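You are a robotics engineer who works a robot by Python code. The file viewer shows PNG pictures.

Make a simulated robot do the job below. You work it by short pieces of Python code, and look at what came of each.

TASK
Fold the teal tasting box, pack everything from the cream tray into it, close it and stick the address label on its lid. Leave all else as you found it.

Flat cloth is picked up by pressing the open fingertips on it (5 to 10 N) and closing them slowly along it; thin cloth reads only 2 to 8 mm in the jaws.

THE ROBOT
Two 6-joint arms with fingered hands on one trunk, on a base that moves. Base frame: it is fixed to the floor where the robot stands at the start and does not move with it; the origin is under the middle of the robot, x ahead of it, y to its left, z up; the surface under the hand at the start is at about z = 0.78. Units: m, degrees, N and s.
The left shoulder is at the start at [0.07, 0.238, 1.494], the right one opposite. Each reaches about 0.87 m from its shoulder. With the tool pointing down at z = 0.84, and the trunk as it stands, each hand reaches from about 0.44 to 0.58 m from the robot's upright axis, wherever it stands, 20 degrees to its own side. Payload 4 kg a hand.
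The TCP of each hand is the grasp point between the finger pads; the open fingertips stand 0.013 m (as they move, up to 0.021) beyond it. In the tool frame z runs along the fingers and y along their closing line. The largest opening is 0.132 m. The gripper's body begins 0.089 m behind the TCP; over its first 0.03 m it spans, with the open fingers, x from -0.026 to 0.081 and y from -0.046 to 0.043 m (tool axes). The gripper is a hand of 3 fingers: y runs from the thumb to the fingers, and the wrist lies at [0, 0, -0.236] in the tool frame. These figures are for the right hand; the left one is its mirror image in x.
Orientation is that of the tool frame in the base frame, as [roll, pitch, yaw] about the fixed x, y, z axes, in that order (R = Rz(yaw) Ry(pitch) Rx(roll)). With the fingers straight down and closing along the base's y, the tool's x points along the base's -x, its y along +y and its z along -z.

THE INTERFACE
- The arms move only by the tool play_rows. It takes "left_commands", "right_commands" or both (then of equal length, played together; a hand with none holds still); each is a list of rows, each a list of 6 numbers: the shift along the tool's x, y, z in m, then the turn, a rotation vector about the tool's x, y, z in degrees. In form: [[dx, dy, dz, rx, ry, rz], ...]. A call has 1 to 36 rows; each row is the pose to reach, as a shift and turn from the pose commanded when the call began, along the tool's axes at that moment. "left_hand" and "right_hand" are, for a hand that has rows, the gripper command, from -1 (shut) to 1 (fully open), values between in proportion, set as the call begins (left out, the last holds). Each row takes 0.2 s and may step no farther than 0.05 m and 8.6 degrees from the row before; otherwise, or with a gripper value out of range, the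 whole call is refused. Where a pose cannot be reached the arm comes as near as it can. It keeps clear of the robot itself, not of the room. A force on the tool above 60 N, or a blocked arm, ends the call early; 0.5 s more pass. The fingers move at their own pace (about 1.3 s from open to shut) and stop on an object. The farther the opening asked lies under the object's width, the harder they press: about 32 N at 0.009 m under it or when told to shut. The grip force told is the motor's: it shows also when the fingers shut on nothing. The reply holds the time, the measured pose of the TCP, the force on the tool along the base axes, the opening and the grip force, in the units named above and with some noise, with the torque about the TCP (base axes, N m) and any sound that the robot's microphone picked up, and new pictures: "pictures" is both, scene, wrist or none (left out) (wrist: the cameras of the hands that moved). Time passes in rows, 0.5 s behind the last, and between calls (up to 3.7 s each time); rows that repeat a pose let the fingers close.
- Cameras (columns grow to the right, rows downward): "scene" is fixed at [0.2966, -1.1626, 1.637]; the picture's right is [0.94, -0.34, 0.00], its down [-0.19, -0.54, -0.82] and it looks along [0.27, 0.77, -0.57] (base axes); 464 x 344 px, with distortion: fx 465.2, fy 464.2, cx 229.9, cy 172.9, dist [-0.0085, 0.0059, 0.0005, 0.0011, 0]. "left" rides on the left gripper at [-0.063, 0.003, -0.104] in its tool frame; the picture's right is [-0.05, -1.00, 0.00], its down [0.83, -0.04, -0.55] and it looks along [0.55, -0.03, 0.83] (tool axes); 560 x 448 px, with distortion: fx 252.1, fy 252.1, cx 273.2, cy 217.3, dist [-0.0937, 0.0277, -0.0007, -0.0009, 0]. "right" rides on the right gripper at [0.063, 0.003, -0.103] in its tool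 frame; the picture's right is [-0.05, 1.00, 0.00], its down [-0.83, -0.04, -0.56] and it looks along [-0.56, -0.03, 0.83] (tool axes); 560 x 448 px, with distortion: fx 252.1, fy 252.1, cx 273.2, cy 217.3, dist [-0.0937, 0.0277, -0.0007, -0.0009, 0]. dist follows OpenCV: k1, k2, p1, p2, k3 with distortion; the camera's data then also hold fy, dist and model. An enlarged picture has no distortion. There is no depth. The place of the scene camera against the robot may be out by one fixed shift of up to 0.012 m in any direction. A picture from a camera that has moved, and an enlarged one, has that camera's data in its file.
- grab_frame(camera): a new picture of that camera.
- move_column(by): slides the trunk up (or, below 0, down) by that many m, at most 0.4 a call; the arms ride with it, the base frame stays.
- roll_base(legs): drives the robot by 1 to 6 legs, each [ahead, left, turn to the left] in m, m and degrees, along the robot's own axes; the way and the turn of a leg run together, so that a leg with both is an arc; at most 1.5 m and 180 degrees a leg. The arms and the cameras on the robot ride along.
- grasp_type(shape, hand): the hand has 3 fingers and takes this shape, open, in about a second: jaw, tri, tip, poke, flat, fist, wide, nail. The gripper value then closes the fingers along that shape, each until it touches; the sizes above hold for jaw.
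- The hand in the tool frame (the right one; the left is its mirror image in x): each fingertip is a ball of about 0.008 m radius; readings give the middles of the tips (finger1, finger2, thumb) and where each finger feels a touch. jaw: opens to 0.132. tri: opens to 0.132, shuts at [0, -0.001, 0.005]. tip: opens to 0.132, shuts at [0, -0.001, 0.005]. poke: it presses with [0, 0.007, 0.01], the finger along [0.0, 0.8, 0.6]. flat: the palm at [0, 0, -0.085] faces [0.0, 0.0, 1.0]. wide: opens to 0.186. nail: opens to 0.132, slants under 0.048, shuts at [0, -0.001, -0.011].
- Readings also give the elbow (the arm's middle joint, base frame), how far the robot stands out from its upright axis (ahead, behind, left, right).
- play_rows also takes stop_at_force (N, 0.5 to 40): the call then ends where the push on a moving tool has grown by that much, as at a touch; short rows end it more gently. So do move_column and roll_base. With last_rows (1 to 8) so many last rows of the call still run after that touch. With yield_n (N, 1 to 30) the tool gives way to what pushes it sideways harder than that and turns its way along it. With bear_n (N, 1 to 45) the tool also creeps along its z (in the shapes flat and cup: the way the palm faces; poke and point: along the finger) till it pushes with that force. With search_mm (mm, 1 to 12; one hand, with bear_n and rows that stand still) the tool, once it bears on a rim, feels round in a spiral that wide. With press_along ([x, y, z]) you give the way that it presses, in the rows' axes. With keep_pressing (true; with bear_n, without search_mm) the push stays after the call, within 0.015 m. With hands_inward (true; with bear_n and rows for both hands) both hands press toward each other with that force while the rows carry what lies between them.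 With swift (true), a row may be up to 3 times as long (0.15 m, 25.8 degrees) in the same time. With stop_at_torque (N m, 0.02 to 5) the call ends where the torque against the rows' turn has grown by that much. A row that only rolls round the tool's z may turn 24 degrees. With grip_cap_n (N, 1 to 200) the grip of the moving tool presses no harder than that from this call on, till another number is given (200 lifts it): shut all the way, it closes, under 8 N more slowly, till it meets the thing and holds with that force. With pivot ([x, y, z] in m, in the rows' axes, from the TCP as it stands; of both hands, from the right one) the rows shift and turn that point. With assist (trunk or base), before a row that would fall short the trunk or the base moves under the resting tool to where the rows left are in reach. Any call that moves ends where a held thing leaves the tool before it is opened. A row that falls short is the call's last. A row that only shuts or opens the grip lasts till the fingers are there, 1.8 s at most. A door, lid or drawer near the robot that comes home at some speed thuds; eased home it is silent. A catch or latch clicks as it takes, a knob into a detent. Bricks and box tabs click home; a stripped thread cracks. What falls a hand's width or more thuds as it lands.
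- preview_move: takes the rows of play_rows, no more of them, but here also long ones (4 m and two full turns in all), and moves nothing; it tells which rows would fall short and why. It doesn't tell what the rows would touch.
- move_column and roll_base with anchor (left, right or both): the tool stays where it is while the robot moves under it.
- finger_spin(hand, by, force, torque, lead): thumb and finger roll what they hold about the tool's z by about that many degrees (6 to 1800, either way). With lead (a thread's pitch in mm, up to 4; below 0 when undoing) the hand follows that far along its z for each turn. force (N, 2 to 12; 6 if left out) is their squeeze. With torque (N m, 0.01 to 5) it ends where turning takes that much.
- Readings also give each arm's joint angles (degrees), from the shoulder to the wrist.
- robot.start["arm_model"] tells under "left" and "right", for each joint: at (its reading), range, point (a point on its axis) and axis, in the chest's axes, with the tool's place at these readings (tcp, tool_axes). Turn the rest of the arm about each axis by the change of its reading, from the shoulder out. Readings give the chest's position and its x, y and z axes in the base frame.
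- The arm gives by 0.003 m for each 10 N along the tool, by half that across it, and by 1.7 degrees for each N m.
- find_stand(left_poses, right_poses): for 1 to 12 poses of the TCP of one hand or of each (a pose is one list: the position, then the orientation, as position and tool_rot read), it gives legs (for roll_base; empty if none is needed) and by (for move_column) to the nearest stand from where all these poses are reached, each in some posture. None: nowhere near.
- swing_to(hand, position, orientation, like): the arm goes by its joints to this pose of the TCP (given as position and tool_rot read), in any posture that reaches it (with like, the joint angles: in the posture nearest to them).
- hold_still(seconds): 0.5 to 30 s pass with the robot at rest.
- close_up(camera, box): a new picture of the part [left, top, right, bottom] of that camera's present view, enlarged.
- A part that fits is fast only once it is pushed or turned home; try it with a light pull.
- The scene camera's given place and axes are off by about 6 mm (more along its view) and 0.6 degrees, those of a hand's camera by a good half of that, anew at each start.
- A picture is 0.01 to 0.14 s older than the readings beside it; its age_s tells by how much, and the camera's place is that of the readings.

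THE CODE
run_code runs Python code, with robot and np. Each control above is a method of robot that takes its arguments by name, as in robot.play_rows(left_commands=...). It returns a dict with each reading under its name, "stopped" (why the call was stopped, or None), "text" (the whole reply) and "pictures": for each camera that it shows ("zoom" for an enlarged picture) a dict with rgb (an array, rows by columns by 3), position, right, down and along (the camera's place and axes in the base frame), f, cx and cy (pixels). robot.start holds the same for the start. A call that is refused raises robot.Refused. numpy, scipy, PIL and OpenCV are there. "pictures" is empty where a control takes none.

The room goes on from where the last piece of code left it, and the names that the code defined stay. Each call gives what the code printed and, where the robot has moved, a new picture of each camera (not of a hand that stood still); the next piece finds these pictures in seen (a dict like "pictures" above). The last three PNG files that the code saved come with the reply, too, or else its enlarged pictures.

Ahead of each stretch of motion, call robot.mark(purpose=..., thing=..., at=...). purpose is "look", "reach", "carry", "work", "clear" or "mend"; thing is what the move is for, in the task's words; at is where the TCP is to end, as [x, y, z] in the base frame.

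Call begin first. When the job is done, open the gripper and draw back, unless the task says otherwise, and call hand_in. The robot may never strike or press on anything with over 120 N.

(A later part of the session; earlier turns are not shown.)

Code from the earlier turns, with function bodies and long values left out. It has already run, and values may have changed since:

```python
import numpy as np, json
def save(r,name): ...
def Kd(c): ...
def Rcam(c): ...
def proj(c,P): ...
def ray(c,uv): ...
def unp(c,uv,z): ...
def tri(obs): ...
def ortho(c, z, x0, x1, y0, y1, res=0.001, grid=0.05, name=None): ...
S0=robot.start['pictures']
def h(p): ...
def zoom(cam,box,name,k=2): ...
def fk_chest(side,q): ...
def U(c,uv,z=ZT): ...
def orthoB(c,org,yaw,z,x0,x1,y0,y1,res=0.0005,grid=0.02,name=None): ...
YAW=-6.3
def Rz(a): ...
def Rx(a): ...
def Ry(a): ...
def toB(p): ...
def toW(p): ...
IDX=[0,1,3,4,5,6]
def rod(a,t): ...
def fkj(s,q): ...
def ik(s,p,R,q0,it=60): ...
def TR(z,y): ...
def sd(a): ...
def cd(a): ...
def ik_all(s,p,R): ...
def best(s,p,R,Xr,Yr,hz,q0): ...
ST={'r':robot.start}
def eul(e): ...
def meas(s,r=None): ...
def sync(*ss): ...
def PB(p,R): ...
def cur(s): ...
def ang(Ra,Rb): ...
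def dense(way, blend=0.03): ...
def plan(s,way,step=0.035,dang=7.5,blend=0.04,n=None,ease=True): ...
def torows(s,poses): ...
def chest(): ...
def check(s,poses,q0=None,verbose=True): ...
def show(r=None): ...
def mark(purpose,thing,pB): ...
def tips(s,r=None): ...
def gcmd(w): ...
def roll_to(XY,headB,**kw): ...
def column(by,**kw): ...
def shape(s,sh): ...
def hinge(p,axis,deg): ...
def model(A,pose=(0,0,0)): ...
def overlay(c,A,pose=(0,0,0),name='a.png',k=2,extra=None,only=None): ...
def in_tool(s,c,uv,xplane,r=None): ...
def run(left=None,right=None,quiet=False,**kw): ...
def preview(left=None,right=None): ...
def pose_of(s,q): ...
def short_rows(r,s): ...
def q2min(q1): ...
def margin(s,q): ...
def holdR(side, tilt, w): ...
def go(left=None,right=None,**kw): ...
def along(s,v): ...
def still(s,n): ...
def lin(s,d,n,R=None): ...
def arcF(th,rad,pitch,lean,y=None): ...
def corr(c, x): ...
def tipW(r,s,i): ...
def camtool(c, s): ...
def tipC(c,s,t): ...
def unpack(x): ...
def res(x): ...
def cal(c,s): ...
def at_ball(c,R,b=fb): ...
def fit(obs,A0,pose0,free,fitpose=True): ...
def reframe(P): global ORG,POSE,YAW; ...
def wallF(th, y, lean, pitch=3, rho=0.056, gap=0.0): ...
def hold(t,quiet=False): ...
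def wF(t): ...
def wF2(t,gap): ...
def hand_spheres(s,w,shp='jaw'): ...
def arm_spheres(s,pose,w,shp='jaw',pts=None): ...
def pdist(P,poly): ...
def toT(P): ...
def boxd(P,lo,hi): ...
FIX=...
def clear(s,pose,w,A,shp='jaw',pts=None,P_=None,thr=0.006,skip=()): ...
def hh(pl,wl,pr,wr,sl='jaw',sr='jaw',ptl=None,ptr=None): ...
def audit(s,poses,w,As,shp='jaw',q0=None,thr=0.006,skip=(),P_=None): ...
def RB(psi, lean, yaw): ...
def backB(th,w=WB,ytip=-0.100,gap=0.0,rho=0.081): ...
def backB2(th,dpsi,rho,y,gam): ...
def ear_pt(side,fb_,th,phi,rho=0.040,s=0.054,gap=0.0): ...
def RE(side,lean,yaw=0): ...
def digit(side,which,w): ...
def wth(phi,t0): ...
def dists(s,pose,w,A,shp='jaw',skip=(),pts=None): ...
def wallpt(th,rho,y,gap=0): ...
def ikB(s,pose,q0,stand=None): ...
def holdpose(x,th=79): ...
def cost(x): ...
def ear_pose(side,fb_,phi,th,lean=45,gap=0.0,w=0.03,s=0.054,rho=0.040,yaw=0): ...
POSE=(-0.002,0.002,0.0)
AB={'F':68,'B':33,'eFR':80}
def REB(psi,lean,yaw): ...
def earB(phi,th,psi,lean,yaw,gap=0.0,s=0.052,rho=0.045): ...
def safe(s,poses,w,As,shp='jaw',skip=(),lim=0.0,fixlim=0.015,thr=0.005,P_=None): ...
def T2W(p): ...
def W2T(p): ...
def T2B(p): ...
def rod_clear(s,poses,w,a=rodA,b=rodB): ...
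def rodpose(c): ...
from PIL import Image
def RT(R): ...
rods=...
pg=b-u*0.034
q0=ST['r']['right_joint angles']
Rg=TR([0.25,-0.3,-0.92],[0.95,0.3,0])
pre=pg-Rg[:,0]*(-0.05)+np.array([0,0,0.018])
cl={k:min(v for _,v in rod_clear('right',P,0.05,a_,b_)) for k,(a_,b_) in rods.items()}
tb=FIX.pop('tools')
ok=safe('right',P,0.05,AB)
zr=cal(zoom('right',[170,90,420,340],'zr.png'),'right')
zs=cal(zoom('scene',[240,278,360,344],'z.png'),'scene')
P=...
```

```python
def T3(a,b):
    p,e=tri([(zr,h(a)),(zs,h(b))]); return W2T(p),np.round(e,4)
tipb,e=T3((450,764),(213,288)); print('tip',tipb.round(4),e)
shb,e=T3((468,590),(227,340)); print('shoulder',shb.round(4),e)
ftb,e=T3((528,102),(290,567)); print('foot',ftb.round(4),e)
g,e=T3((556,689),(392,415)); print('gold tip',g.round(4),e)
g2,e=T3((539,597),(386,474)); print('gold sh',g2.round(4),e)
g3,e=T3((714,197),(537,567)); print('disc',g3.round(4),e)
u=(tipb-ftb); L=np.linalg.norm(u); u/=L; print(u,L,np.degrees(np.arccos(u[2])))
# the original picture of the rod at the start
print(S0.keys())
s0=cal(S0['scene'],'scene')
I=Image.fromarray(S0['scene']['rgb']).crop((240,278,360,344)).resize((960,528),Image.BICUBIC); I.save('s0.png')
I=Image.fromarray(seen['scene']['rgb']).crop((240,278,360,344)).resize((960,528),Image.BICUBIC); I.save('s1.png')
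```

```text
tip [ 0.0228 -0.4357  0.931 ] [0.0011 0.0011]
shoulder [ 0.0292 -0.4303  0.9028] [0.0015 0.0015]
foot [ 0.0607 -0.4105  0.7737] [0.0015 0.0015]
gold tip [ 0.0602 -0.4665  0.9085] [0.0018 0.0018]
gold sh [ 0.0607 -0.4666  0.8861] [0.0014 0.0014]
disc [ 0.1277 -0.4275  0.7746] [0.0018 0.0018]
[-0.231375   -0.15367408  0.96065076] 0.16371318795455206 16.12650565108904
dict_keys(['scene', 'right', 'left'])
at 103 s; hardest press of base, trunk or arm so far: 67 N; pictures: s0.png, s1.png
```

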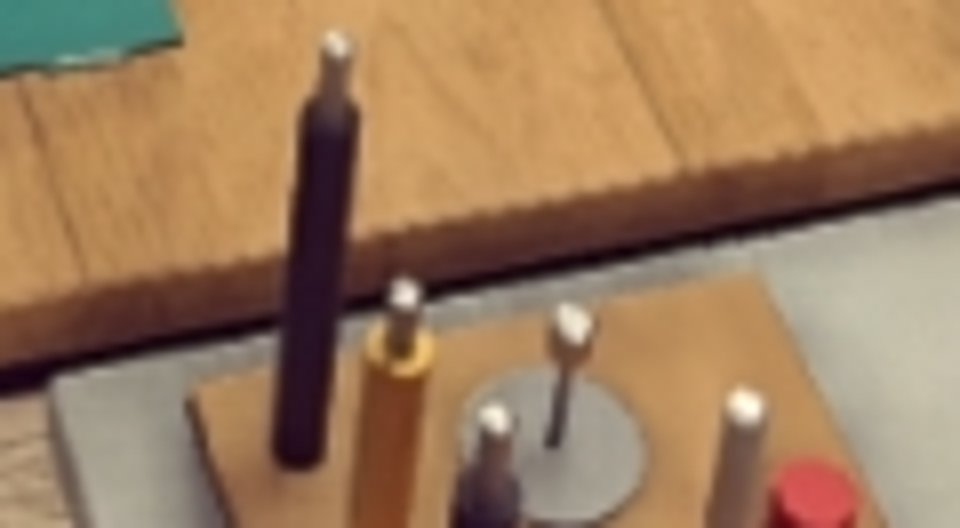

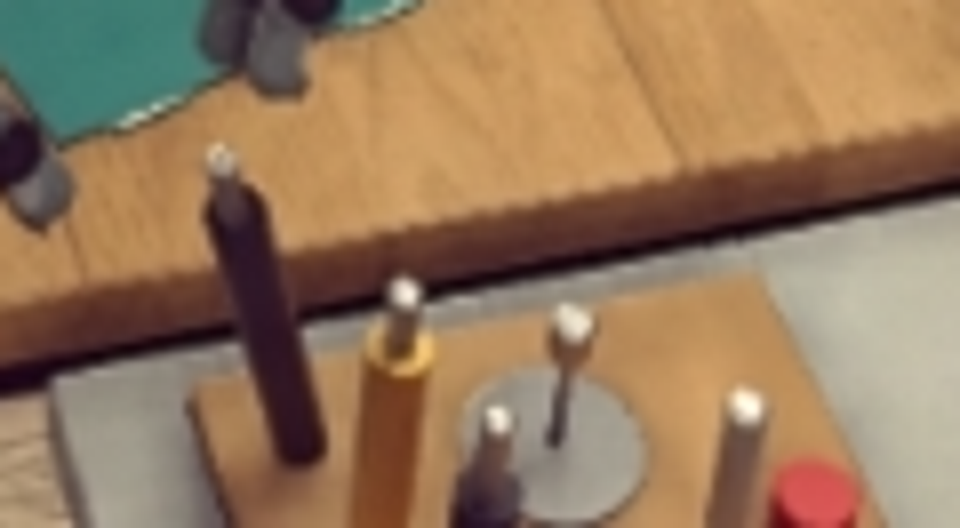

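```python
rods['black']=(ftb,tipb); rods['gold']=(np.array([0.0607,-0.4666,0.773]),g)
pin=shb-0.013*u; pg=pin-Rg@[0,0.002,0.005]
P=plan('right',[(T2B(pg),RT(Rg))],step=0.02)
cl={k:[v for _,v in rod_clear('right',P,0.05,a_,b_)] for k,(a_,b_) in rods.items()}; print(cl)
ax=np.cross(u,[0,0,1]); an=np.arcsin(np.linalg.norm(ax)); ax/=np.linalg.norm(ax)
def rodp(t):
    Q=rod(ax,an*t); return T2B(ftb+Q@(pg-ftb)),RT(Q@Rg)
A=[rodp(t) for t in np.linspace(0,1,7)[1:]]
check('right',P+A); print({k:[v for _,v in rod_clear('right',P+A,0.016,a_,b_)][len(P):] for k,(a_,b_) in rods.items() if k!='black'})
if min(min(v) for v in cl.values())>8:
    mark('mend','leaning rod on the next table',T2B(pg))
    r=go(right=P)
    if r and not r['stopped']:
        r=run(right=still('right',1),right_hand=-1,grip_cap_n=4)
```

```text
{'black': [26, 19, 16, 16], 'gold': [56, 42, 29, 22], 'navy': [111, 98, 84, 77]}
right rows 10 min margin 3.4 err 0.0000 jump 5 end q [  13.   19.  102.   -8. -112.  -29.]
{'gold': [20, 22, 26, 30, 34, 37], 'navy': [75, 78, 81, 84, 88, 92]}
t 103.7 stopped: None
  left B [0.0337 0.0928 0.7911] z [-0.3   -0.698 -0.651] y [ 0.28   0.588 -0.759] F [-7.4  7.2 25.8] T [0.19 0.05 0.07] w 0.0 g 4.9 dev [ 0.0019 -0.0007 -0.0001]
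  right B [-0.0985 -0.3924  0.8965] z [ 0.17  -0.358 -0.918] y [0.984 0.103 0.142] F [-0.3  0.7  0. ] T [-0.01  0.02  0.  ] w 0.0507 g 0.0 dev [-0.0002 -0.0015  0.0018]
   | left_still pressing with: 26
   | left_touch: [[-0.0104, 0.0155, -0.0062], [0.0121, 0.0148, -0.0066], -]
   | right joints allow a turn about the tool's z of: [170.0, -160.0]
   | hardest press of base, trunk or arm so far: 67 N
   | stops so far: 1
t 106.2 stopped: None
  left B [0.0337 0.0928 0.7911] z [-0.299 -0.699 -0.649] y [ 0.279  0.587 -0.76 ] F [-7.1  7.3 26.7] T [0.19 0.07 0.05] w 0.0 g 4.7 dev [ 0.0019 -0.0007 -0.0001]
  right B [-0.0984 -0.3919  0.8966] z [ 0.169 -0.36  -0.918] y [0.985 0.102 0.142] F [-0.3 -0.9  0. ] T [ 0.01 -0.   -0.04] w 0.0079 g 3.5 dev [-0.0002 -0.001   0.0019]
   | left_mean force: [-7.94, 5.71, 26.6]
   | left_still pressing with: 26
   | left_touch: [[-0.0109, 0.0157, -0.006], [0.0119, 0.0153, -0.0059], -]
   | right_mean force: [0.06, -0.1, -0.18]
   | right_touch: [[0.0069, 0.0071, 0.0108], [-0.0081, 0.005, 0.0052], [-0.0014, -0.009, 0.0027]]
   | right joints allow a turn about the tool's z of: [170.0, -160.0]
   | hardest press of base, trunk or arm so far: 67 N
   | stops so far: 1
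at 106 s; hardest press of base, trunk or arm so far: 67 N; pictures: scene, right
```

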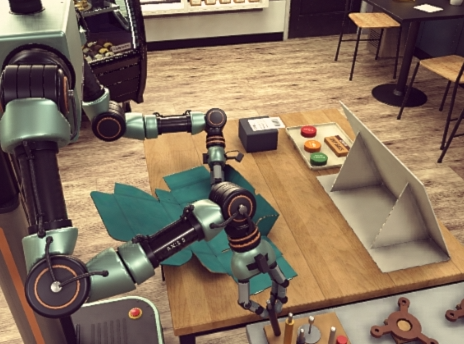

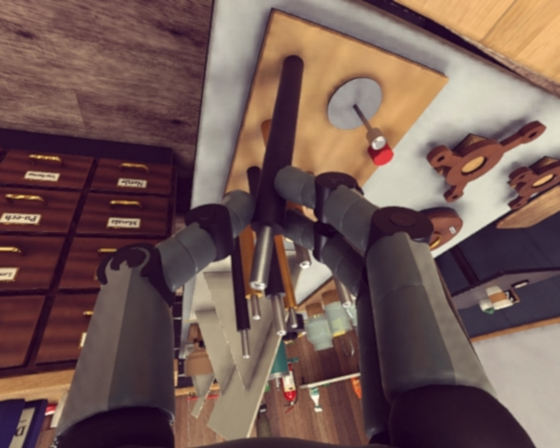

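```python
mark('mend','leaning rod on the next table',A[-1][0])
r=go(right=A,stop_at_force=5)
zs=cal(zoom('scene',[240,278,360,344],'z.png'),'scene')
```

```text
t 108.1 stopped: None
  left B [0.0337 0.0927 0.7911] z [-0.299 -0.699 -0.649] y [ 0.279  0.587 -0.76 ] F [-6.8  6.7 27.3] T [0.18 0.03 0.06] w 0.0 g 5.4 dev [ 0.002  -0.0008 -0.0001]
  right B [-0.0655 -0.3817  0.9006] z [-0.075 -0.442 -0.894] y [ 0.986  0.104 -0.134] F [ 0.8 -0.7 -0.3] T [ 0.01 -0.02  0.02] w 0.0074 g 4.1 dev [-0.0004 -0.0021  0.0008]
   | left_still pressing with: 26
   | left_touch: [[-0.0106, 0.0157, -0.0062], [0.0121, 0.0147, -0.0058], -]
   | right_touch: [[0.0073, 0.0067, 0.0117], [-0.0077, 0.0048, 0.0048], [-0.0008, -0.0093, 0.0038]]
   | right joints allow a turn about the tool's z of: [200.0, -140.0]
   | hardest press of base, trunk or arm so far: 67 N
   | stops so far: 1
at 108 s; hardest press of base, trunk or arm so far: 67 N; pictures: scene, right, z.png
```

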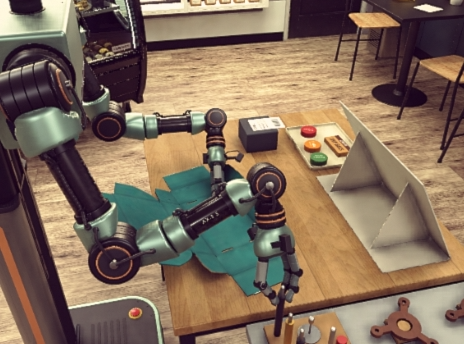

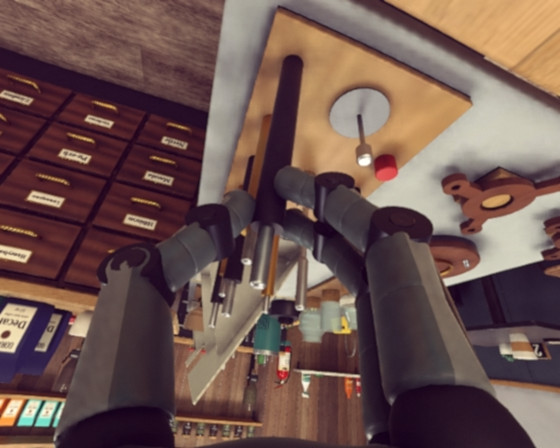

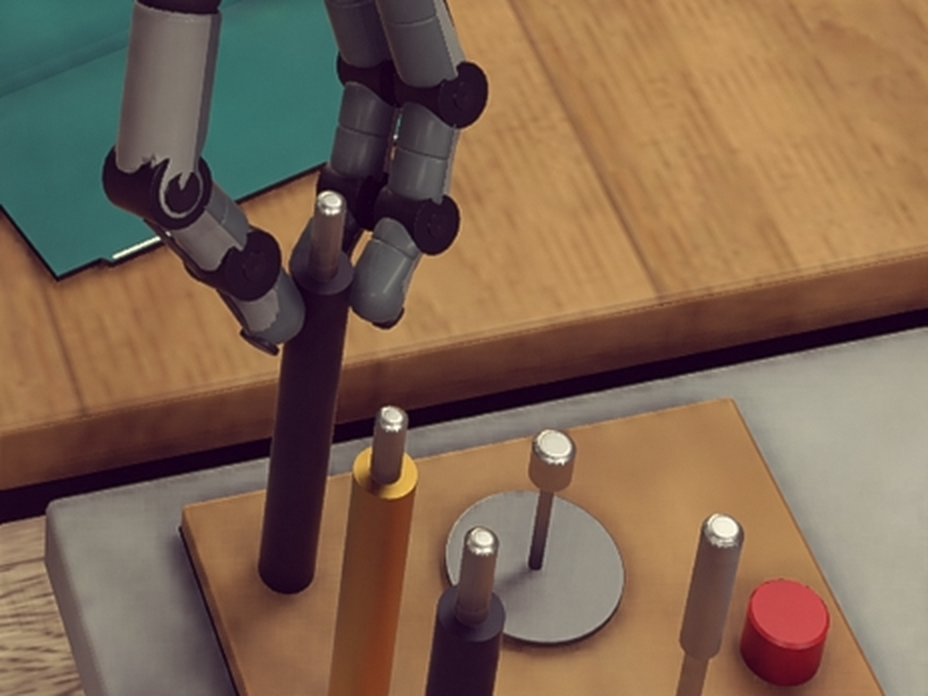

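```python
rods['black']=(ftb,ftb+[0,0,0.164])
FIX['tools']=([0.048,-0.6,0.7],[0.2,-0.398,0.945])
def wallR(th,gam=10,beta=0):
    u_=np.array([-cd(th),0,sd(th)]); n_=np.array([sd(th),0,cd(th)]); Y=np.array([0,1.,0])
    z=-Y*cd(gam)*cd(beta)-u_*sd(gam)*cd(beta)-n_*sd(beta)
    return TR(z,n_)
def pinchL(th,gam=10,beta=0,rho=0.060,y=0.102,off=0.0,back=0.0,lift=0.0):
    u_=np.array([-cd(th),0,sd(th)]); n_=np.array([sd(th),0,cd(th)]); R=wallR(th,gam,beta)
    return np.array([-0.076,y,0.7815+lift])+rho*u_+off*n_-back*R[:,2],R
qL=ST['r']['left_joint angles']
for gam in (5,10,15):
  for beta in (0,8,14):
    ps=pinchL(32,gam,beta,off=0.004); q,e,pt=ikB('left',ps,[10,0,0,80,60,-90,0])
    print(gam,beta,q[IDX].round(),round(e,4),round(margin('left',q)),clear('left',ps,0.025,{'F':68,'B':32,'eFR':80},pts=pt,thr=0.008))
for th in (45,60,75,86):
    ps=pinchL(th,10,0); q,e,pt=ikB('left',ps,q); print(th,q[IDX].round(),round(e,4),round(margin('left',q)),clear('left',ps,0.003,{'F':68,'B':th,'eFR':80},pts=pt,thr=0.008))
```

```text
5 0 [-27.   0.  90.  96. -72. -85.] 0.0 9 {'palm-eBL': 0.9, 'th0-table': 7.5, 'th1-table': -4.9, 'th2-table': -7.9, 'palm-table': -0.5, 'body-table': 7.2}
5 8 [-27.   1.  96.  87. -73. -76.] 0.0 10 {'th2-eBL': 7.1, 'palm-eBL': 2.3, 'th1-table': 0.8, 'th2-table': -2.3}
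5 14 [-26.   0. 100.  79. -75. -70.] 0.0 9 {'th2-eBL': 0.7, 'palm-eBL': 4.0, 'th1-table': 5.4, 'th2-table': 3.0}
10 0 [-31.  -1.  95.  94. -67. -84.] 0.0 8 {'palm-eBL': 5.5, 'cam-dL': 7.4, 'th0-table': 7.8, 'th1-table': -2.7, 'th2-table': -3.7, 'palm-table': 7.8}
10 8 [-30.  -1. 100.  84. -69. -75.] 0.0 8 {'palm-eBL': 6.8, 'th1-table': 3.0, 'th2-table': 1.2}
10 14 [-29.  -1. 104.  76. -71. -68.] 0.0 8 {'th2-eBL': 5.3, 'th1-table': 7.8, 'th2-table': 6.1}
15 0 [-34.  -3.  98.  92. -62. -84.] 0.0 6 {'cam-dL': -0.0, 'th1-table': -0.0, 'th2-table': 0.4}
15 8 [-33.  -3. 104.  80. -64. -73.] 0.0 6 {'th1-table': 5.6, 'th2-table': 5.1}
15 14 [-32.  -3. 107.  72. -68. -66.] 0.0 6 {}
45 [-30.  -1.  97.  91. -67. -67.] 0.0 8 {'fctip-B': 0.1, 'fc0-B': 6.4, 'fatip-B': 0.1, 'fa0-B': 6.4, 'thtip-B': 2.4, 'th0-B': 6.6, 'fctip-lid': 1.4, 'fc0-lid': 6.8, 'fa0-eBL': 8.0, 'th0-eBL': 7.9, 'palm-eBL': 5.3, 'fctip-dL': 7.9, 'fc0-dL': 7.1, 'cam-dL': 6.8}
60 [-28.   0.  99.  88. -69. -47.] 0.0 9 {'fctip-B': 0.3, 'fc0-B': 6.7, 'fatip-B': 0.3, 'fa0-B': 6.7, 'thtip-B': 2.2, 'th0-B': 6.3, 'fctip-lid': 1.8, 'fc0-lid': 7.1, 'th0-eBL': 7.7, 'palm-eBL': 5.1, 'fc0-dL': 7.4, 'cam-dL': 6.8}
75 [-25.   2.  99.  86. -71. -28.] 0.0 11 {'fctip-B': 0.7, 'fc0-B': 7.0, 'fatip-B': 0.7, 'fa0-B': 7.0, 'thtip-B': 1.8, 'th0-B': 6.0, 'fctip-lid': 2.1, 'fc0-lid': 7.4, 'th0-eBL': 7.4, 'palm-eBL': 5.0, 'fc0-dL': 7.7, 'cam-dL': 6.9}
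86 [-22.   2.  98.  86. -73. -15.] 0.0 11 {'fctip-B': 0.9, 'fc0-B': 7.2, 'fatip-B': 0.9, 'fa0-B': 7.2, 'thtip-B': 1.6, 'th0-B': 5.7, 'fctip-lid': 2.3, 'fc0-lid': 7.6, 'th0-eBL': 7.2, 'th1-eBL': 7.9, 'palm-eBL': 5.0, 'fc0-dL': 8.0, 'cam-dL': 6.9}
at 108 s; hardest press of base, trunk or arm so far: 67 N; pictures: none, as the robot has not moved
```

```python
def sideR(side,elev,yaw):
    # fingers low/outside, thumb high/inside, camera toward +X; yaw>0 points the hand forward
    sg=1 if side=='left' else -1
    z=np.array([sd(yaw)*cd(elev),-sg*cd(yaw)*cd(elev),-sd(elev)]); y=np.array([-sd(yaw)*sd(elev),sg*cd(yaw)*sd(elev),-cd(elev)])
    return TR(z,y)
p0,R0=cur('right')
w1=(p0+T2B([0,0.055,0.025])-T2B([0,0,0]),R0)
wait=(T2B([-0.05,-0.275,0.90]),RT(sideR('right',42,22)))
mid=(T2B([0.0,-0.29,0.925]),RT(TR([0.2,0.2,-0.95],[0.65,-0.75,0])))
PR=plan('right',[w1,mid,wait],blend=0.05)
print({k:[v for _,v in rod_clear('right',PR,0.05,a_,b_)] for k,(a_,b_) in rods.items()})
tb=FIX.pop('tools'); okR=safe('right',PR,0.05,AB); FIX['tools']=tb
q,e,pt=ikB('right',wait,ST['r']['right_joint angles']); 
for th in (32,50,70,88): print(th,clear('right',wait,0.0,{'F':68,'B':th,'eFR':80},pts=pt,thr=0.04))
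p0,R0=cur('left')
pre=pinchL(32,10,12,rho=0.058,y=0.100,off=0.002,back=0.112)
m1=(p0+[-0.012,0.018,0.045],R0)
m2=(np.array([-0.045,0.20,0.875]),TR([-0.15,-0.87,-0.47],[1,0,0]))
PL=plan('left',[m1,m2,pre],blend=0.05)
okL=safe('left',PL,0.025,AB); print(okL,okR,len(PL),len(PR),pre[0])
```

```text
{'black': [17, 32, 48, 48, 48, 49, 51, 51, 51, 52, 54, 57, 61, 64, 65, 65, 66, 71, 78, 80, 72, 67, 65, 66], 'gold': [52, 81, 100, 103, 104, 106, 108, 110, 111, 112, 114, 117, 120, 119, 118, 119, 118, 118, 121, 125, 126, 117, 111, 109], 'navy': [105, 135, 154, 157, 158, 160, 162, 162, 160, 159, 158, 160, 162, 163, 163, 165, 167, 168, 167, 163, 157, 149, 144, 143]}
right rows 24 min margin 0.0 err 0.0582 jump 20 end q [-46.  90. 112. 145. -28.  79.]
   BAD 1 m0.0 {} {}
   BAD 2 m0.0 {} {}
   BAD 3 m0.0 {} {}
   BAD 4 m0.0 {} {}
   BAD 5 m0.0 {} {}
   BAD 6 m0.0 {} {}
   BAD 7 m0.0 {} {}
   BAD 8 m0.0 {} {}
   BAD 9 m0.0 {} {}
32 {}
50 {}
70 {'thtip-dR': 9}
88 {}
left rows 21 min margin 8.2 err 0.0000 jump 11 end q [-37.  23. 108. 102. -63. -72.]
   BAD 0 m8.2 {} {'fctip-base': -3.4, 'fc0-base': -1.7, 'fc1-base': 0.2, 'fatip-base': -4.0, 'fa0-base': -0.3, 'fc0-oL': -0.3, 'fc1-oL': -2.0, 'fatip-oL': -1.3, 'fa0-oL': -2.3, 'fa1-oL': -2.6, 'fctip-table': -0.6, 'fc0-table': 1.1, 'fc1-table': 0.8, 'fatip-table': -1.2, 'fa0-table': 0.5, 'fa1-table': 0.2}
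False False 21 24 [-0.12792012  0.20788818  0.84376012]
at 108 s; hardest press of base, trunk or arm so far: 67 N; pictures: none, as the robot has not moved
```

```python
def flapgeo(side,a,al):
    sg=1 if side=='left' else -1
    D=lambda t:np.array([0,sg*cd(t),sd(t)])
    C=np.array([0,sg*0.1185,0.7815])+0.075*D(a); C2=C+0.006*D(a+al/2)
    return C2,D(a+al),np.array([0,sg*sd(a+al),-cd(a+al)])
def dig(w,which): return np.array([0,-w/2-0.009,0.004]) if which=='th' else np.array([0,w/2+0.008,0.005])
def flappose(side,a,al,s,X,elev,yaw,w,which='f',gap=0.0):
    C2,d,m=flapgeo(side,a,al); R=sideR(side,elev,yaw)
    c=C2+s*d+(0.0095+gap+(0.012*abs(R[:,0]@m) if which=='f' else 0))*m; c[0]=X
    return c-R@dig(w,which),R
def earpose(side,fb_,phi,th,elev,yaw,w=0.025,s=0.054,rho=0.034,gap=0.0):
    sg=1 if side=='left' else -1; k=1 if fb_=='F' else -1
    u_=np.array([k*cd(th),0,sd(th)]); n_=np.array([-k*sd(th),0,cd(th)]); Y=np.array([0,sg,0.])
    e=cd(phi)*Y+sd(phi)*n_; m=sd(phi)*Y-cd(phi)*n_; R=sideR(side,elev,yaw)
    B=np.array([[0.012,w/2+0.008,0.005],[-0.012,w/2+0.008,0.005],[0,-w/2-0.009,0.004]])@R.T
    c=np.array([k*0.076,sg*0.116,0.7815])+rho*u_+s*e
    return c+m*(0.0095+gap-(B@m).min())-0.0045*(R[:,2]-m*(R[:,2]@m)),R
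KR=[earpose('right','B',0,86,35,20,0.0),earpose('right','B',90,86,35,10,0.0),earpose('right','B',160,86,45,-10,0.0),
    flappose('right',3,0,0.058,-0.045,28,20,0.025),flappose('right',45,10,0.058,-0.03,25,15,0.025),flappose('right',90,10,0.058,-0.01,30,10,0.025),
    flappose('right',90,55,0.058,0,55,5,0.025),flappose('right',90,55,0.05,0,62,0,0.04,'th'),flappose('right',90,140,0.05,0,72,0,0.04,'th'),flappose('right',90,180,0.04,0,72,0,0.009,'th')]
KL=[pinchL(86,10,0,rho=0.058,y=0.1),pinchL(86,10,0,rho=0.058,y=0.1,lift=0.033)]
def scan(K,s,stand,q0):
    q=np.array(q0,float); mm=99; out=[]
    for ps in K:
        q,e,pt=ikB(s,ps,q,stand); m=margin(s,q) if e<1e-3 else -e*1000; mm=min(mm,m); out.append((q,pt))
    return mm,out
rs=[]
for X in (-0.36,-0.41,-0.46):
  for Y in (0.03,0.0,-0.04,-0.08):
    for Z in (1.293,1.35,1.41):
        st=(X,Y,0,Z); mr,o=scan(KR,'right',st,[0,30,0,90,90,-80,60]); ml,ol=scan(KL,'left',st,[-10,20,0,90,90,-80,0])
        rs.append((round(min(mr,ml),1),round(mr,1),round(ml,1),st,round(max(q[1] for q,_ in o))))
for x in sorted(rs,reverse=True)[:14]: print(x)
print([x for x in rs if x[3][0]==-0.41 and x[3][3]==1.293])
```

```text
(5.1, 5.1, 15.8, (-0.46, 0.03, 0, 1.41), 28)
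(4.5, 4.5, 16.5, (-0.41, 0.03, 0, 1.41), 31)
(4.3, 4.3, 17.3, (-0.46, 0.03, 0, 1.35), 34)
(3.4, 3.4, 17.8, (-0.41, 0.03, 0, 1.35), 39)
(3.4, 3.4, 16.7, (-0.36, 0.03, 0, 1.41), 35)
(2.7, 2.7, 18.7, (-0.46, 0.03, 0, 1.293), 41)
(2.0, 2.0, 18.4, (-0.36, 0.03, 0, 1.35), 45)
(1.3, 1.3, 19.7, (-0.41, 0.03, 0, 1.293), 49)
(1.1, 1.1, 18.6, (-0.46, 0.0, 0, 1.41), 25)
(0.3, 0.3, 20.8, (-0.36, 0.03, 0, 1.293), 60)
(-0.1, -0.1, 19.6, (-0.41, 0.0, 0, 1.41), 28)
(-0.4, -0.4, 20.7, (-0.46, 0.0, 0, 1.35), 30)
(-1.9, -1.9, 22.9, (-0.46, 0.0, 0, 1.293), 37)
(-1.9, -1.9, 20.1, (-0.36, 0.0, 0, 1.41), 31)
[(1.3, 1.3, 19.7, (-0.41, 0.03, 0, 1.293), 49), (-4.3, -4.3, 24.3, (-0.41, 0.0, 0, 1.293), 44), (-13.5, -13.5, 26.9, (-0.41, -0.04, 0, 1.293), 36), (-91.7, -91.7, 25.4, (-0.41, -0.08, 0, 1.293), 27)]
at 108 s; hardest press of base, trunk or arm so far: 67 N; pictures: none, as the robot has not moved
```

```python
AK=[{'F':68,'B':86,'eFR':83,'eBR':e,'oR':o,'iR':i} for e,o,i in [(0,0,0),(90,0,0),(160,0,0),(85,3,0),(85,45,10),(90,90,10),(90,90,55),(90,90,55),(90,90,140),(90,90,180)]]
WK=[0,0,0,.025,.025,.025,.025,.04,.04,.009]
for st in [(-0.41,0.03,0,1.293),(-0.43,0.06,0,1.38),(-0.41,0.09,0,1.40)]:
    print(st)
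    mr,o=scan(KR,'right',st,[0,30,0,90,90,-80,60]); ml,ol=scan(KL,'left',st,[-10,20,0,90,90,-80,0])
    for ps,(q,pt),A_,w_ in zip(KR,o,AK,WK): print('  ',q[IDX].round(),round(margin('right',q)),{k:v for k,v in clear('right',ps,w_,A_,pts=pt,thr=0.03).items() if k.split('-')[0] in('forearm','wrist','cam','body','ft','abox','elbow','palm')})
    print('  L',[q[IDX].round().tolist() for q,_ in ol])
```

```text
(-0.41, 0.03, 0, 1.293)
   [-33.  38. 110.  91. -54.  95.] 33 {}
   [-12.  23. 100.  77. -77.  96.] 32 {'wrist-tools': -12.0, 'forearm-tools': 9}
   [  -3.    6.  101.   52. -102.   89.] 13 {'cam-eFR': 9, 'palm-dR': 9, 'body-dR': 9, 'abox-dR': 6.1, 'forearm-dR': 9}
   [-19.  40.  85. 110. -65.  76.] 47 {'palm-tools': -13.8, 'body-tools': -24.1, 'ft-tools': -23.8, 'cam-tools': -2.6, 'wrist-tools': -32.0, 'forearm-tools': 9}
   [-20.  49. 102. 114. -63.  89.] 42 {'palm-tools': 9, 'body-tools': -5.3, 'ft-tools': -8.3, 'wrist-tools': -8.1}
   [ -8.  30. 114.  85. -78. 113.] 30 {}
   [   3.   -3.  118.   35. -113.  111.] 2 {}
   [   4.    3.  114.   34. -114.  105.] 1 {}
   [   1.   -7.  107.   11. -108.   94.] 2 {'forearm-lid': 9, 'forearm-T': 9, 'forearm-dR': 6.6}
   [   1.   -4.  107.   15. -107.   94.] 6 {'forearm-dR': 8.2}
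  L [[-13.0, 11.0, 90.0, 91.0, -87.0, -17.0], [-14.0, 12.0, 97.0, 92.0, -87.0, -11.0]]
(-0.43, 0.06, 0, 1.38)
   [-22.  29.  86.  91. -62.  78.] 38 {}
   [ -3.  20.  75.  78. -77.  78.] 29 {'wrist-tools': -12.3, 'forearm-tools': 9}
   [  2.   9.  79.  53. -92.  76.] 18 {'cam-eFR': 9, 'palm-dR': 9, 'body-dR': 9, 'abox-dR': 6.1, 'forearm-dR': 9}
   [ -2.  30.  52. 102. -76.  59.] 39 {'palm-tools': -13.8, 'body-tools': -24.1, 'ft-tools': -23.8, 'cam-tools': -2.6, 'wrist-tools': -36.9, 'forearm-tools': 9}
   [ -9.  36.  78. 106. -76.  77.] 39 {'palm-tools': 9, 'body-tools': -5.3, 'ft-tools': -8.3, 'wrist-tools': -7.7}
   [ -5.  25.  95.  85. -79.  96.] 35 {}
   [  2.   4. 103.  39. -99. 103.] 13 {}
   [  3.   8.  98.  36. -99.  96.] 16 {}
   [  3.  -0.  89.  18. -92.  91.] 9 {}
   [  3.   2.  88.  20. -91.  90.] 12 {}
  L [[-2.0, 4.0, 63.0, 85.0, -86.0, -33.0], [-5.0, 5.0, 73.0, 85.0, -87.0, -26.0]]
(-0.41, 0.09, 0, 1.4)
   [-22.  31.  80.  97. -62.  70.] 40 {}
   [ -4.  23.  70.  82. -76.  72.] 32 {'wrist-tools': -12.1, 'forearm-tools': 9}
   [ -0.  13.  77.  56. -90.  72.] 22 {'cam-eFR': 9, 'palm-dR': 9, 'body-dR': 9, 'abox-dR': 6.1}
   [  3.  31.  39. 103. -81.  50.] 34 {'palm-tools': -13.8, 'body-tools': -24.1, 'ft-tools': -23.8, 'cam-tools': -2.6, 'wrist-tools': -39.1, 'forearm-tools': 9}
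   [ -9.  38.  72. 109. -78.  70.] 37 {'palm-tools': 9, 'body-tools': -5.3, 'ft-tools': -8.3, 'wrist-tools': -6.9}
   [ -9.  30.  92.  90. -77.  90.] 38 {}
   [ -2.  10. 103.  45. -95. 102.] 19 {}
   [ -1.  13.  98.  42. -95.  95.] 20 {}
   [ -0.   5.  89.  23. -89.  90.] 14 {}
   [ -0.   7.  88.  25. -88.  89.] 16 {}
  L [[-3.0, 1.0, 59.0, 82.0, -84.0, -37.0], [-7.0, 1.0, 71.0, 82.0, -85.0, -30.0]]
at 108 s; hardest press of base, trunk or arm so far: 67 N; pictures: none, as the robot has not moved
```

```python
def clear(s,pose,w,A,shp='jaw',pts=None,P_=None,thr=0.006,skip=()):
    n,P,r=arm_spheres(s,pose,w,shp,pts); out={}
    def add(k,d):
        for i in np.where(d<thr)[0]:
            key=n[i]+'-'+k
            if not any(x in key for x in skip): out[key]=min(out.get(key,999),round(float(d[i])*1000,1))
    if A is not None:
        for k,poly in model(A,P_ or POSE).items():
            if not k.startswith('slot'): add(k,pdist(P,poly)-r)
    T=toT(P)
    for k,(lo,hi) in FIX.items(): add(k,boxd(T,lo,hi)-r)
    return out
cp,cR=chest(); cB=toB(cp); hd=np.degrees(np.arctan2(cR[1,0],cR[0,0]))-YAW; print(cB,hd)
for dz in (0.06,0.09,0.11):
    st=(cB[0],cB[1],hd,cB[2]+dz)
    K=[pinchL(32,10,12,rho=0.058,y=0.1,back=0.11)]+[pinchL(t,10,b_,rho=0.058,y=0.1) for t,b_ in ((32,12),(45,8),(60,4),(86,0))]
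    ml,ol=scan(K,'left',st,[-30,20,0,90,90,-70,-70]); print(dz,ml,[q[IDX].round().tolist() for q,_ in ol])
p0,R0=cur('right')
print({k:[v for _,v in rod_clear('right',[(p0+[0,0,z_],R0) for z_ in (0,0.01,0.02,0.03,0.045)],0.045,a_,b_)] for k,(a_,b_) in rods.items()})
p0,R0=meas('left'); p0=toB(p0); R0=Rz(YAW).T@R0
for z_ in (0.0,0.02,0.04,0.07,0.09): print(clear('left',(p0+[0,0,z_],R0),0,AB,thr=0.008,skip=('base','table','oL')))
```

```text
[-0.41192792  0.16056783  1.2937    ] -14.557063085579271
0.06 8.031423924924722 [[-32.0, 17.0, 94.0, 100.0, -67.0, -81.0], [-24.0, -1.0, 86.0, 82.0, -68.0, -82.0], [-23.0, -0.0, 85.0, 85.0, -70.0, -69.0], [-21.0, 1.0, 84.0, 88.0, -71.0, -55.0], [-17.0, 2.0, 82.0, 89.0, -72.0, -27.0]]
0.09 8.142542368249156 [[-28.0, 15.0, 86.0, 100.0, -69.0, -86.0], [-21.0, -1.0, 77.0, 85.0, -68.0, -87.0], [-19.0, -0.0, 76.0, 88.0, -70.0, -75.0], [-18.0, 0.0, 75.0, 90.0, -71.0, -61.0], [-14.0, 1.0, 73.0, 90.0, -72.0, -33.0]]
0.11 8.207336586546804 [[-26.0, 14.0, 80.0, 100.0, -70.0, -90.0], [-18.0, -1.0, 71.0, 86.0, -67.0, -92.0], [-17.0, -0.0, 69.0, 89.0, -70.0, -80.0], [-15.0, 0.0, 69.0, 91.0, -71.0, -65.0], [-11.0, 1.0, 67.0, 92.0, -72.0, -37.0]]
{'black': [13, 13, 13, 13, 13], 'gold': [38, 38, 39, 42, 49], 'navy': [90, 90, 90, 90, 90]}
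{'fc1-eFL': 1.8, 'fc2-eFL': -2.6, 'palm-eFL': -0.4, 'cam-eFL': 7.2}
{'fc2-eFL': 4.9}
{}
{}
{}
at 108 s; hardest press of base, trunk or arm so far: 67 N; pictures: none, as the robot has not moved
```

```python
mark('clear','leaning rod on the next table',cur('right')[0]+[0,0,0.09])
r=run(right=still('right',1),right_hand=gcmd(0.045),grip_cap_n=200,quiet=True)
r=column(0.09); show(r)
zs=cal(zoom('scene',[240,278,360,344],'z.png'),'scene')
```

```text
t 111.4 stopped: None
  left B [0.0349 0.091  0.8696] z [-0.301 -0.696 -0.652] y [ 0.276  0.591 -0.758] F [ 0.1 -0.1  0.1] T [ 0.01 -0.01 -0.01] w 0.0 g 15.2 dev [0. 0. 0.]
  right B [-0.0614 -0.3823  0.9893] z [-0.078 -0.442 -0.894] y [ 0.985  0.103 -0.137] F [-0.4 -0.7  0.5] T [0.01 0.01 0.01] w 0.0461 g 0.0 dev [0. 0. 0.]
   | hardest press of base, trunk or arm so far: 67 N
   | stops so far: 1
at 112 s; hardest press of base, trunk or arm so far: 67 N; pictures: scene, right, left, z.png
```

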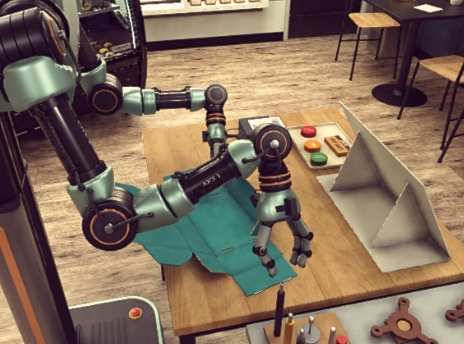

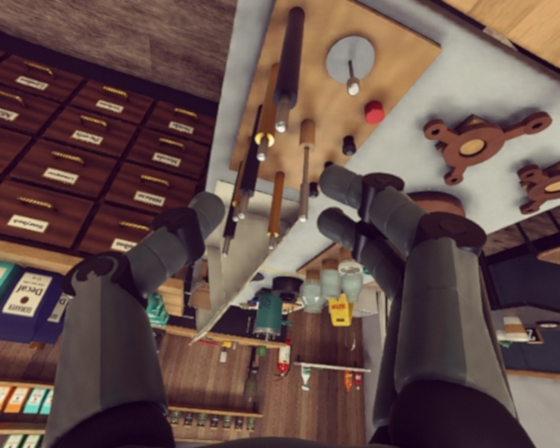

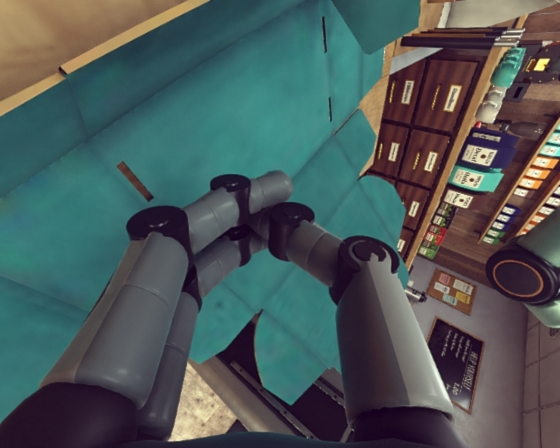

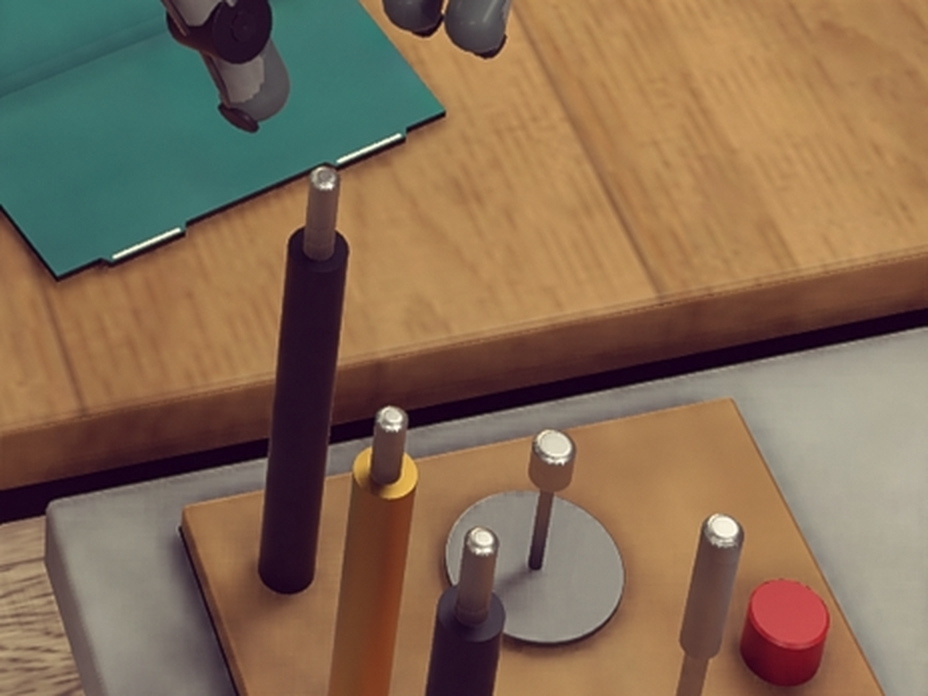

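```python
wait=(T2B([-0.045,-0.285,0.895]),RT(sideR('right',42,20)))
mid=(T2B([0.01,-0.33,0.965]),RT(TR([0.2,0.15,-0.95],[0.65,-0.75,0])))
PR=plan('right',[mid,wait],blend=0.05)
okR=safe('right',PR,0.045,AB)
q,e,pt=ikB('right',wait,ST['r']['right_joint angles']); 
for th in (32,50,60,70,88): print(th,clear('right',wait,0.0,{'F':68,'B':th,'eFR':80},pts=pt,thr=0.04))
pre=pinchL(32,10,12,rho=0.058,y=0.100,off=0.002,back=0.112)
m2=(np.array([-0.045,0.185,0.885]),TR([-0.15,-0.87,-0.47],[1,0,0]))
PL=plan('left',[m2,pre],blend=0.05)
okL=safe('left',PL,0.025,AB); print(okL,okR,len(PL),len(PR),pre[0])
if okL and okR:
    mark('reach','teal tasting box (back wall)',pre[0])
    r=go(left=PL,right=PR,left_hand=gcmd(0.028),right_hand=gcmd(0.025))
```

```text
right rows 22 min margin 0.0 err 0.0030 jump 9 end q [-24.  49.  96.  99. -58.  92.]
    1 m0.3 {} {}
   BAD 2 m0.0 {} {}
   BAD 3 m0.0 {} {}
   BAD 4 m0.3 {} {}
32 {}
50 {}
60 {}
70 {}
88 {}
left rows 20 min margin 7.8 err 0.0000 jump 11 end q [-30.  16.  88. 101. -69. -86.]
True False 20 22 [-0.12792012  0.20788818  0.84376012]
at 112 s; hardest press of base, trunk or arm so far: 67 N; pictures: none, as the robot has not moved
```

```python
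mid=(T2B([0.02,-0.345,0.965]),RT(TR([0.42,0.05,-0.9],[0.7,-0.6,0])))
PR=plan('right',[mid,wait],blend=0.05)
okR=safe('right',PR,0.045,AB)
if okL and okR:
    mark('reach','teal tasting box (back wall)',pre[0])
    r=go(left=PL,right=PR,left_hand=gcmd(0.028),right_hand=gcmd(0.025))
```

```text
right rows 23 min margin 2.4 err 0.0000 jump 10 end q [-24.  49.  96.  99. -58.  92.]
t 119.4 stopped: None
  left B [-0.1283  0.2088  0.8447] z [ 0.038 -0.964 -0.264] y [ 0.553 -0.2    0.809] F [ 0.3 -0.7  0.3] T [ 0.    0.   -0.02] w 0.0277 g 0.1 dev [-0.0004  0.001   0.0009]
  right B [-0.1393 -0.2317  0.8971] z [ 0.42   0.611 -0.67 ] y [-0.384 -0.55  -0.742] F [-0.4 -0.1 -0.5] T [ 0.02 -0.01  0.01] w 0.0249 g 0.1 dev [-0.0056  0.0026  0.0021]
   | left joints allow a turn about the tool's z of: [80.0, -260.0]
   | right joints allow a turn about the tool's z of: [80.0, -260.0]
   | hardest press of base, trunk or arm so far: 67 N
   | stops so far: 1
at 119 s; hardest press of base, trunk or arm so far: 67 N; pictures: scene, right, left
```

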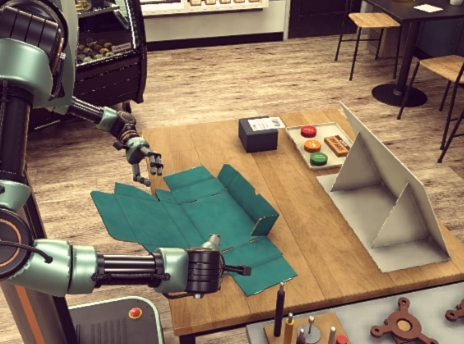

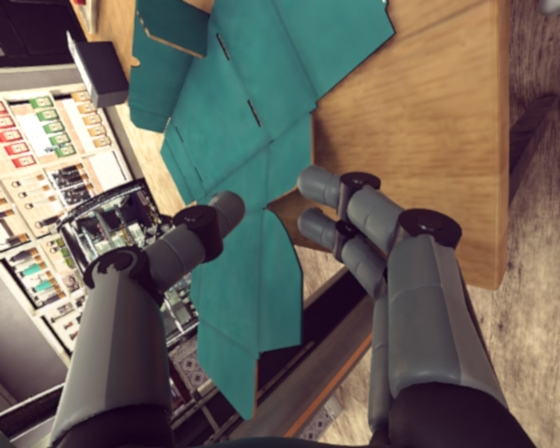

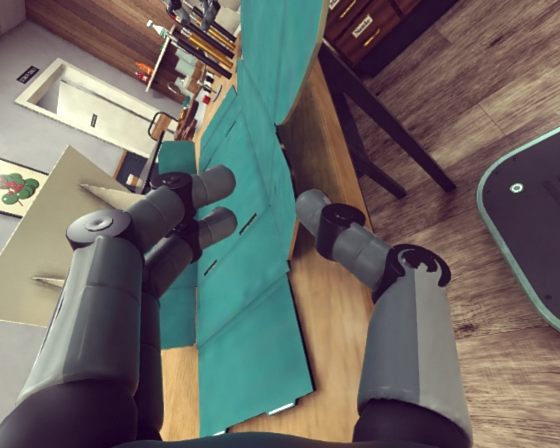

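```python
r=hold(0.5); 
zl=cal(zoom('left',[160,80,400,440],'zl.png'),'left'); zr=cal(zoom('right',[100,0,420,256],'zr.png'),'right'); zs=cal(zoom('scene',[80,150,310,310],'zs.png'),'scene')
A0={'F':68,'B':30,'eFR':83}
overlay(zl,A0,POSE,'zl.png'); overlay(zr,A0,POSE,'zr.png'); overlay(zs,A0,POSE,'zs.png')
```

```text
t 120.0 stopped: None
  left B [-0.1288  0.208   0.8419] z [ 0.038 -0.964 -0.264] y [ 0.553 -0.2    0.809] F [-0.4 -0.6  0.1] T [0.01 0.01 0.  ] w 0.0277 g 0.0 dev [-0.0008  0.0001 -0.0019]
  right B [-0.1394 -0.2318  0.8972] z [ 0.42   0.611 -0.67 ] y [-0.384 -0.55  -0.742] F [-0.8 -0.1 -0.2] T [0.01 0.05 0.02] w 0.0249 g 0.0 dev [-0.0057  0.0025  0.0022]
   | left_mean force: [-0.34, -0.23, 0.25]
   | right_mean force: [-0.02, -0.37, 0.18]
   | hardest press of base, trunk or arm so far: 67 N
   | stops so far: 1
at 120 s; hardest press of base, trunk or arm so far: 67 N; pictures: scene, zl.png, zr.png, zs.png
```

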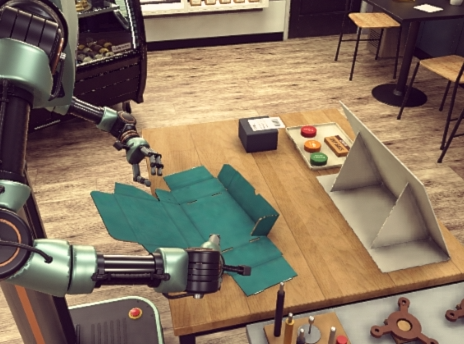

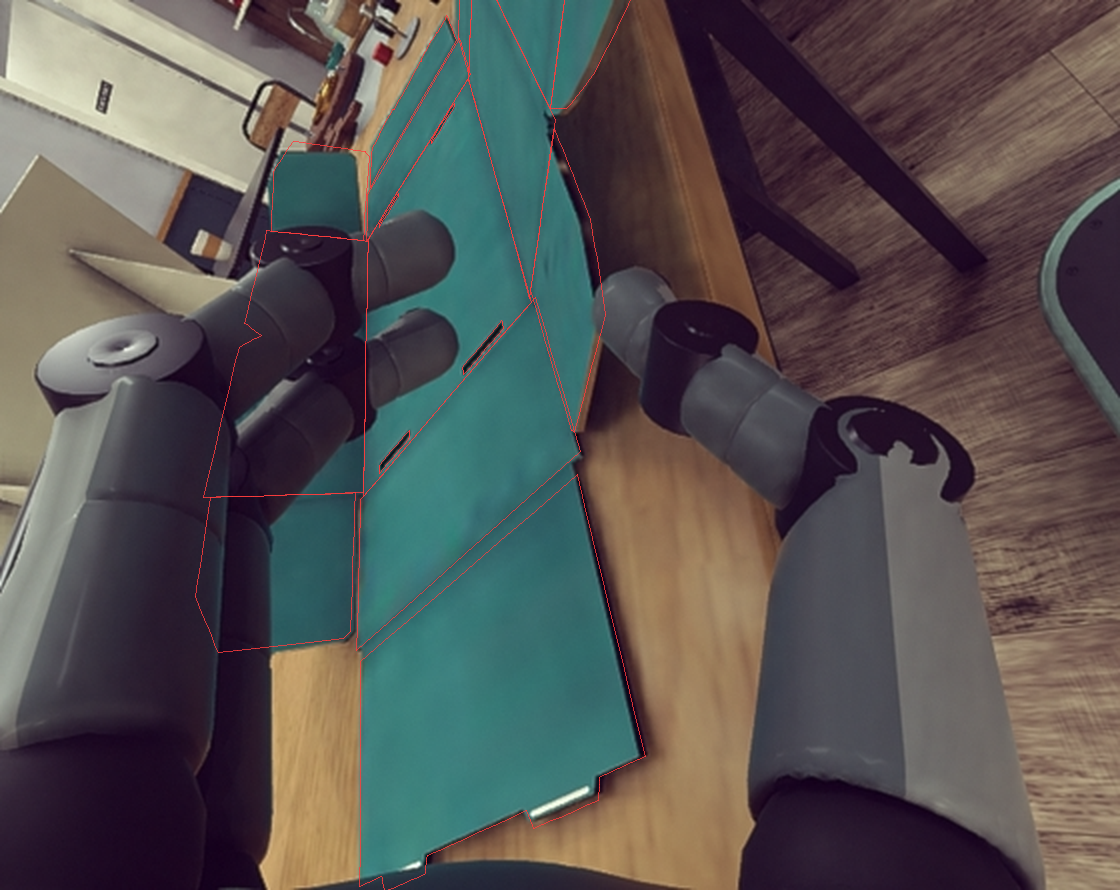

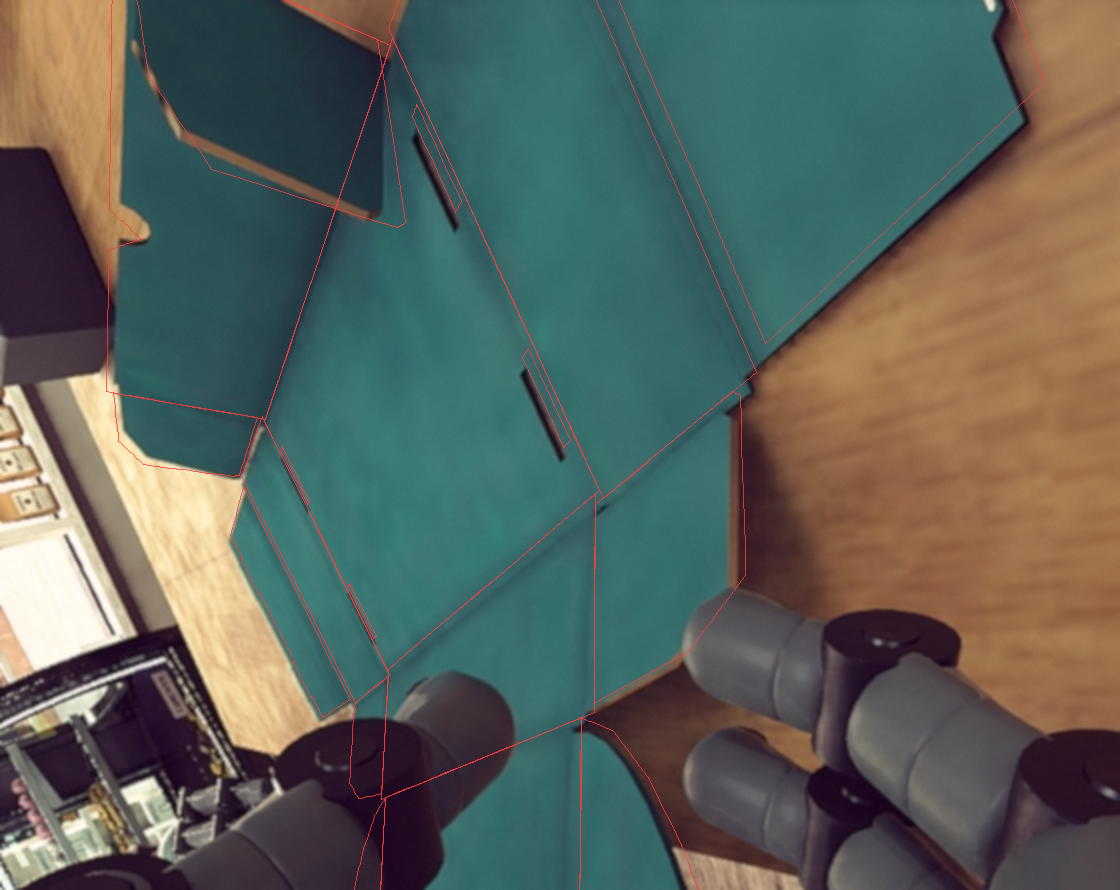

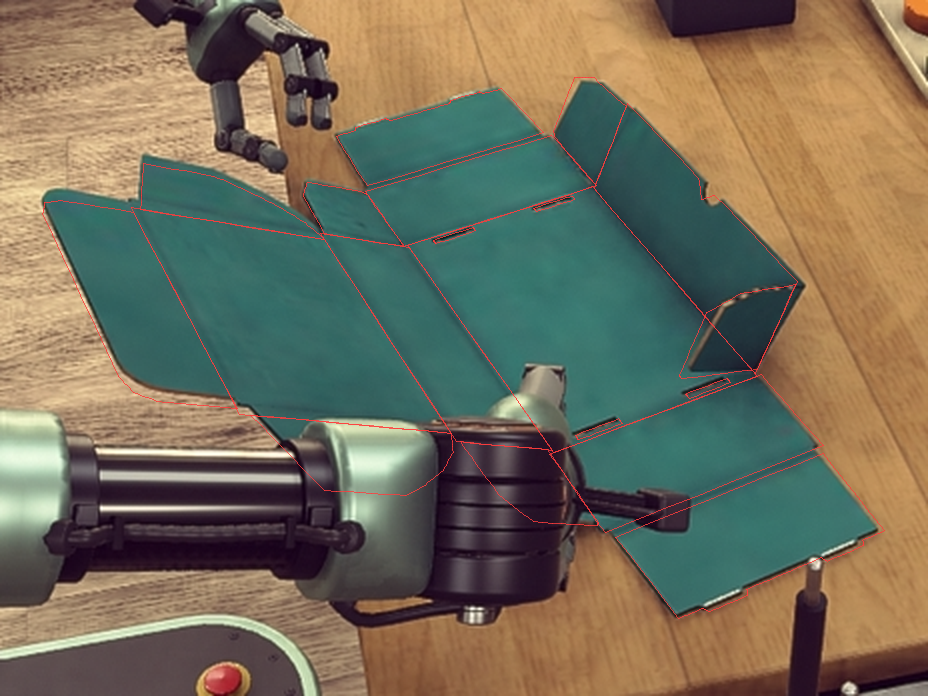

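```python
AB={'F':68,'B':31.5,'eFR':88}
w1=pinchL(31.5,10,12,rho=0.073,y=0.192,off=0.006); w2=pinchL(31.5,10,12,rho=0.058,y=0.100,off=0.006)
PL=plan('left',[w1,w2],blend=0.02,step=0.03)
ok=safe('left',PL,0.028,AB,skip=('th2-eBL','palm-eBL'))
if ok:
    mark('reach','teal tasting box (back wall)',w2[0])
    r=go(left=PL)
    zl=cal(zoom('left',[160,120,400,312],'zl.png'),'left'); overlay(zl,AB,POSE,'zl.png')
```

```text
left rows 5 min margin 8.3 err 0.0000 jump 4 end q [-22.  -1.  80.  84. -68. -87.]
    4 m8.3 {} {'th2-table': 3.4}
t 121.4 stopped: None
  left B [-0.1265  0.1003  0.8168] z [ 0.033 -0.962 -0.271] y [ 0.547 -0.21   0.81 ] F [-1.8  1.5  4.9] T [0.28 0.19 0.03] w 0.0279 g 0.1 dev [-0.0042  0.0003 -0.0001]
  right B [-0.1389 -0.2316  0.8975] z [ 0.421  0.611 -0.67 ] y [-0.383 -0.55  -0.742] F [-0.1  0.7 -0.3] T [-0.   -0.02 -0.01] w 0.0249 g 0.1 dev [-0.0052  0.0026  0.0025]
   | left_touch: [-, -, [0.0068, -0.0542, -0.0371]]
   | left joints allow a turn about the tool's z of: [80.0, -260.0]
   | hardest press of base, trunk or arm so far: 67 N
   | stops so far: 1
at 121 s; hardest press of base, trunk or arm so far: 67 N; pictures: scene, left, zl.png
```

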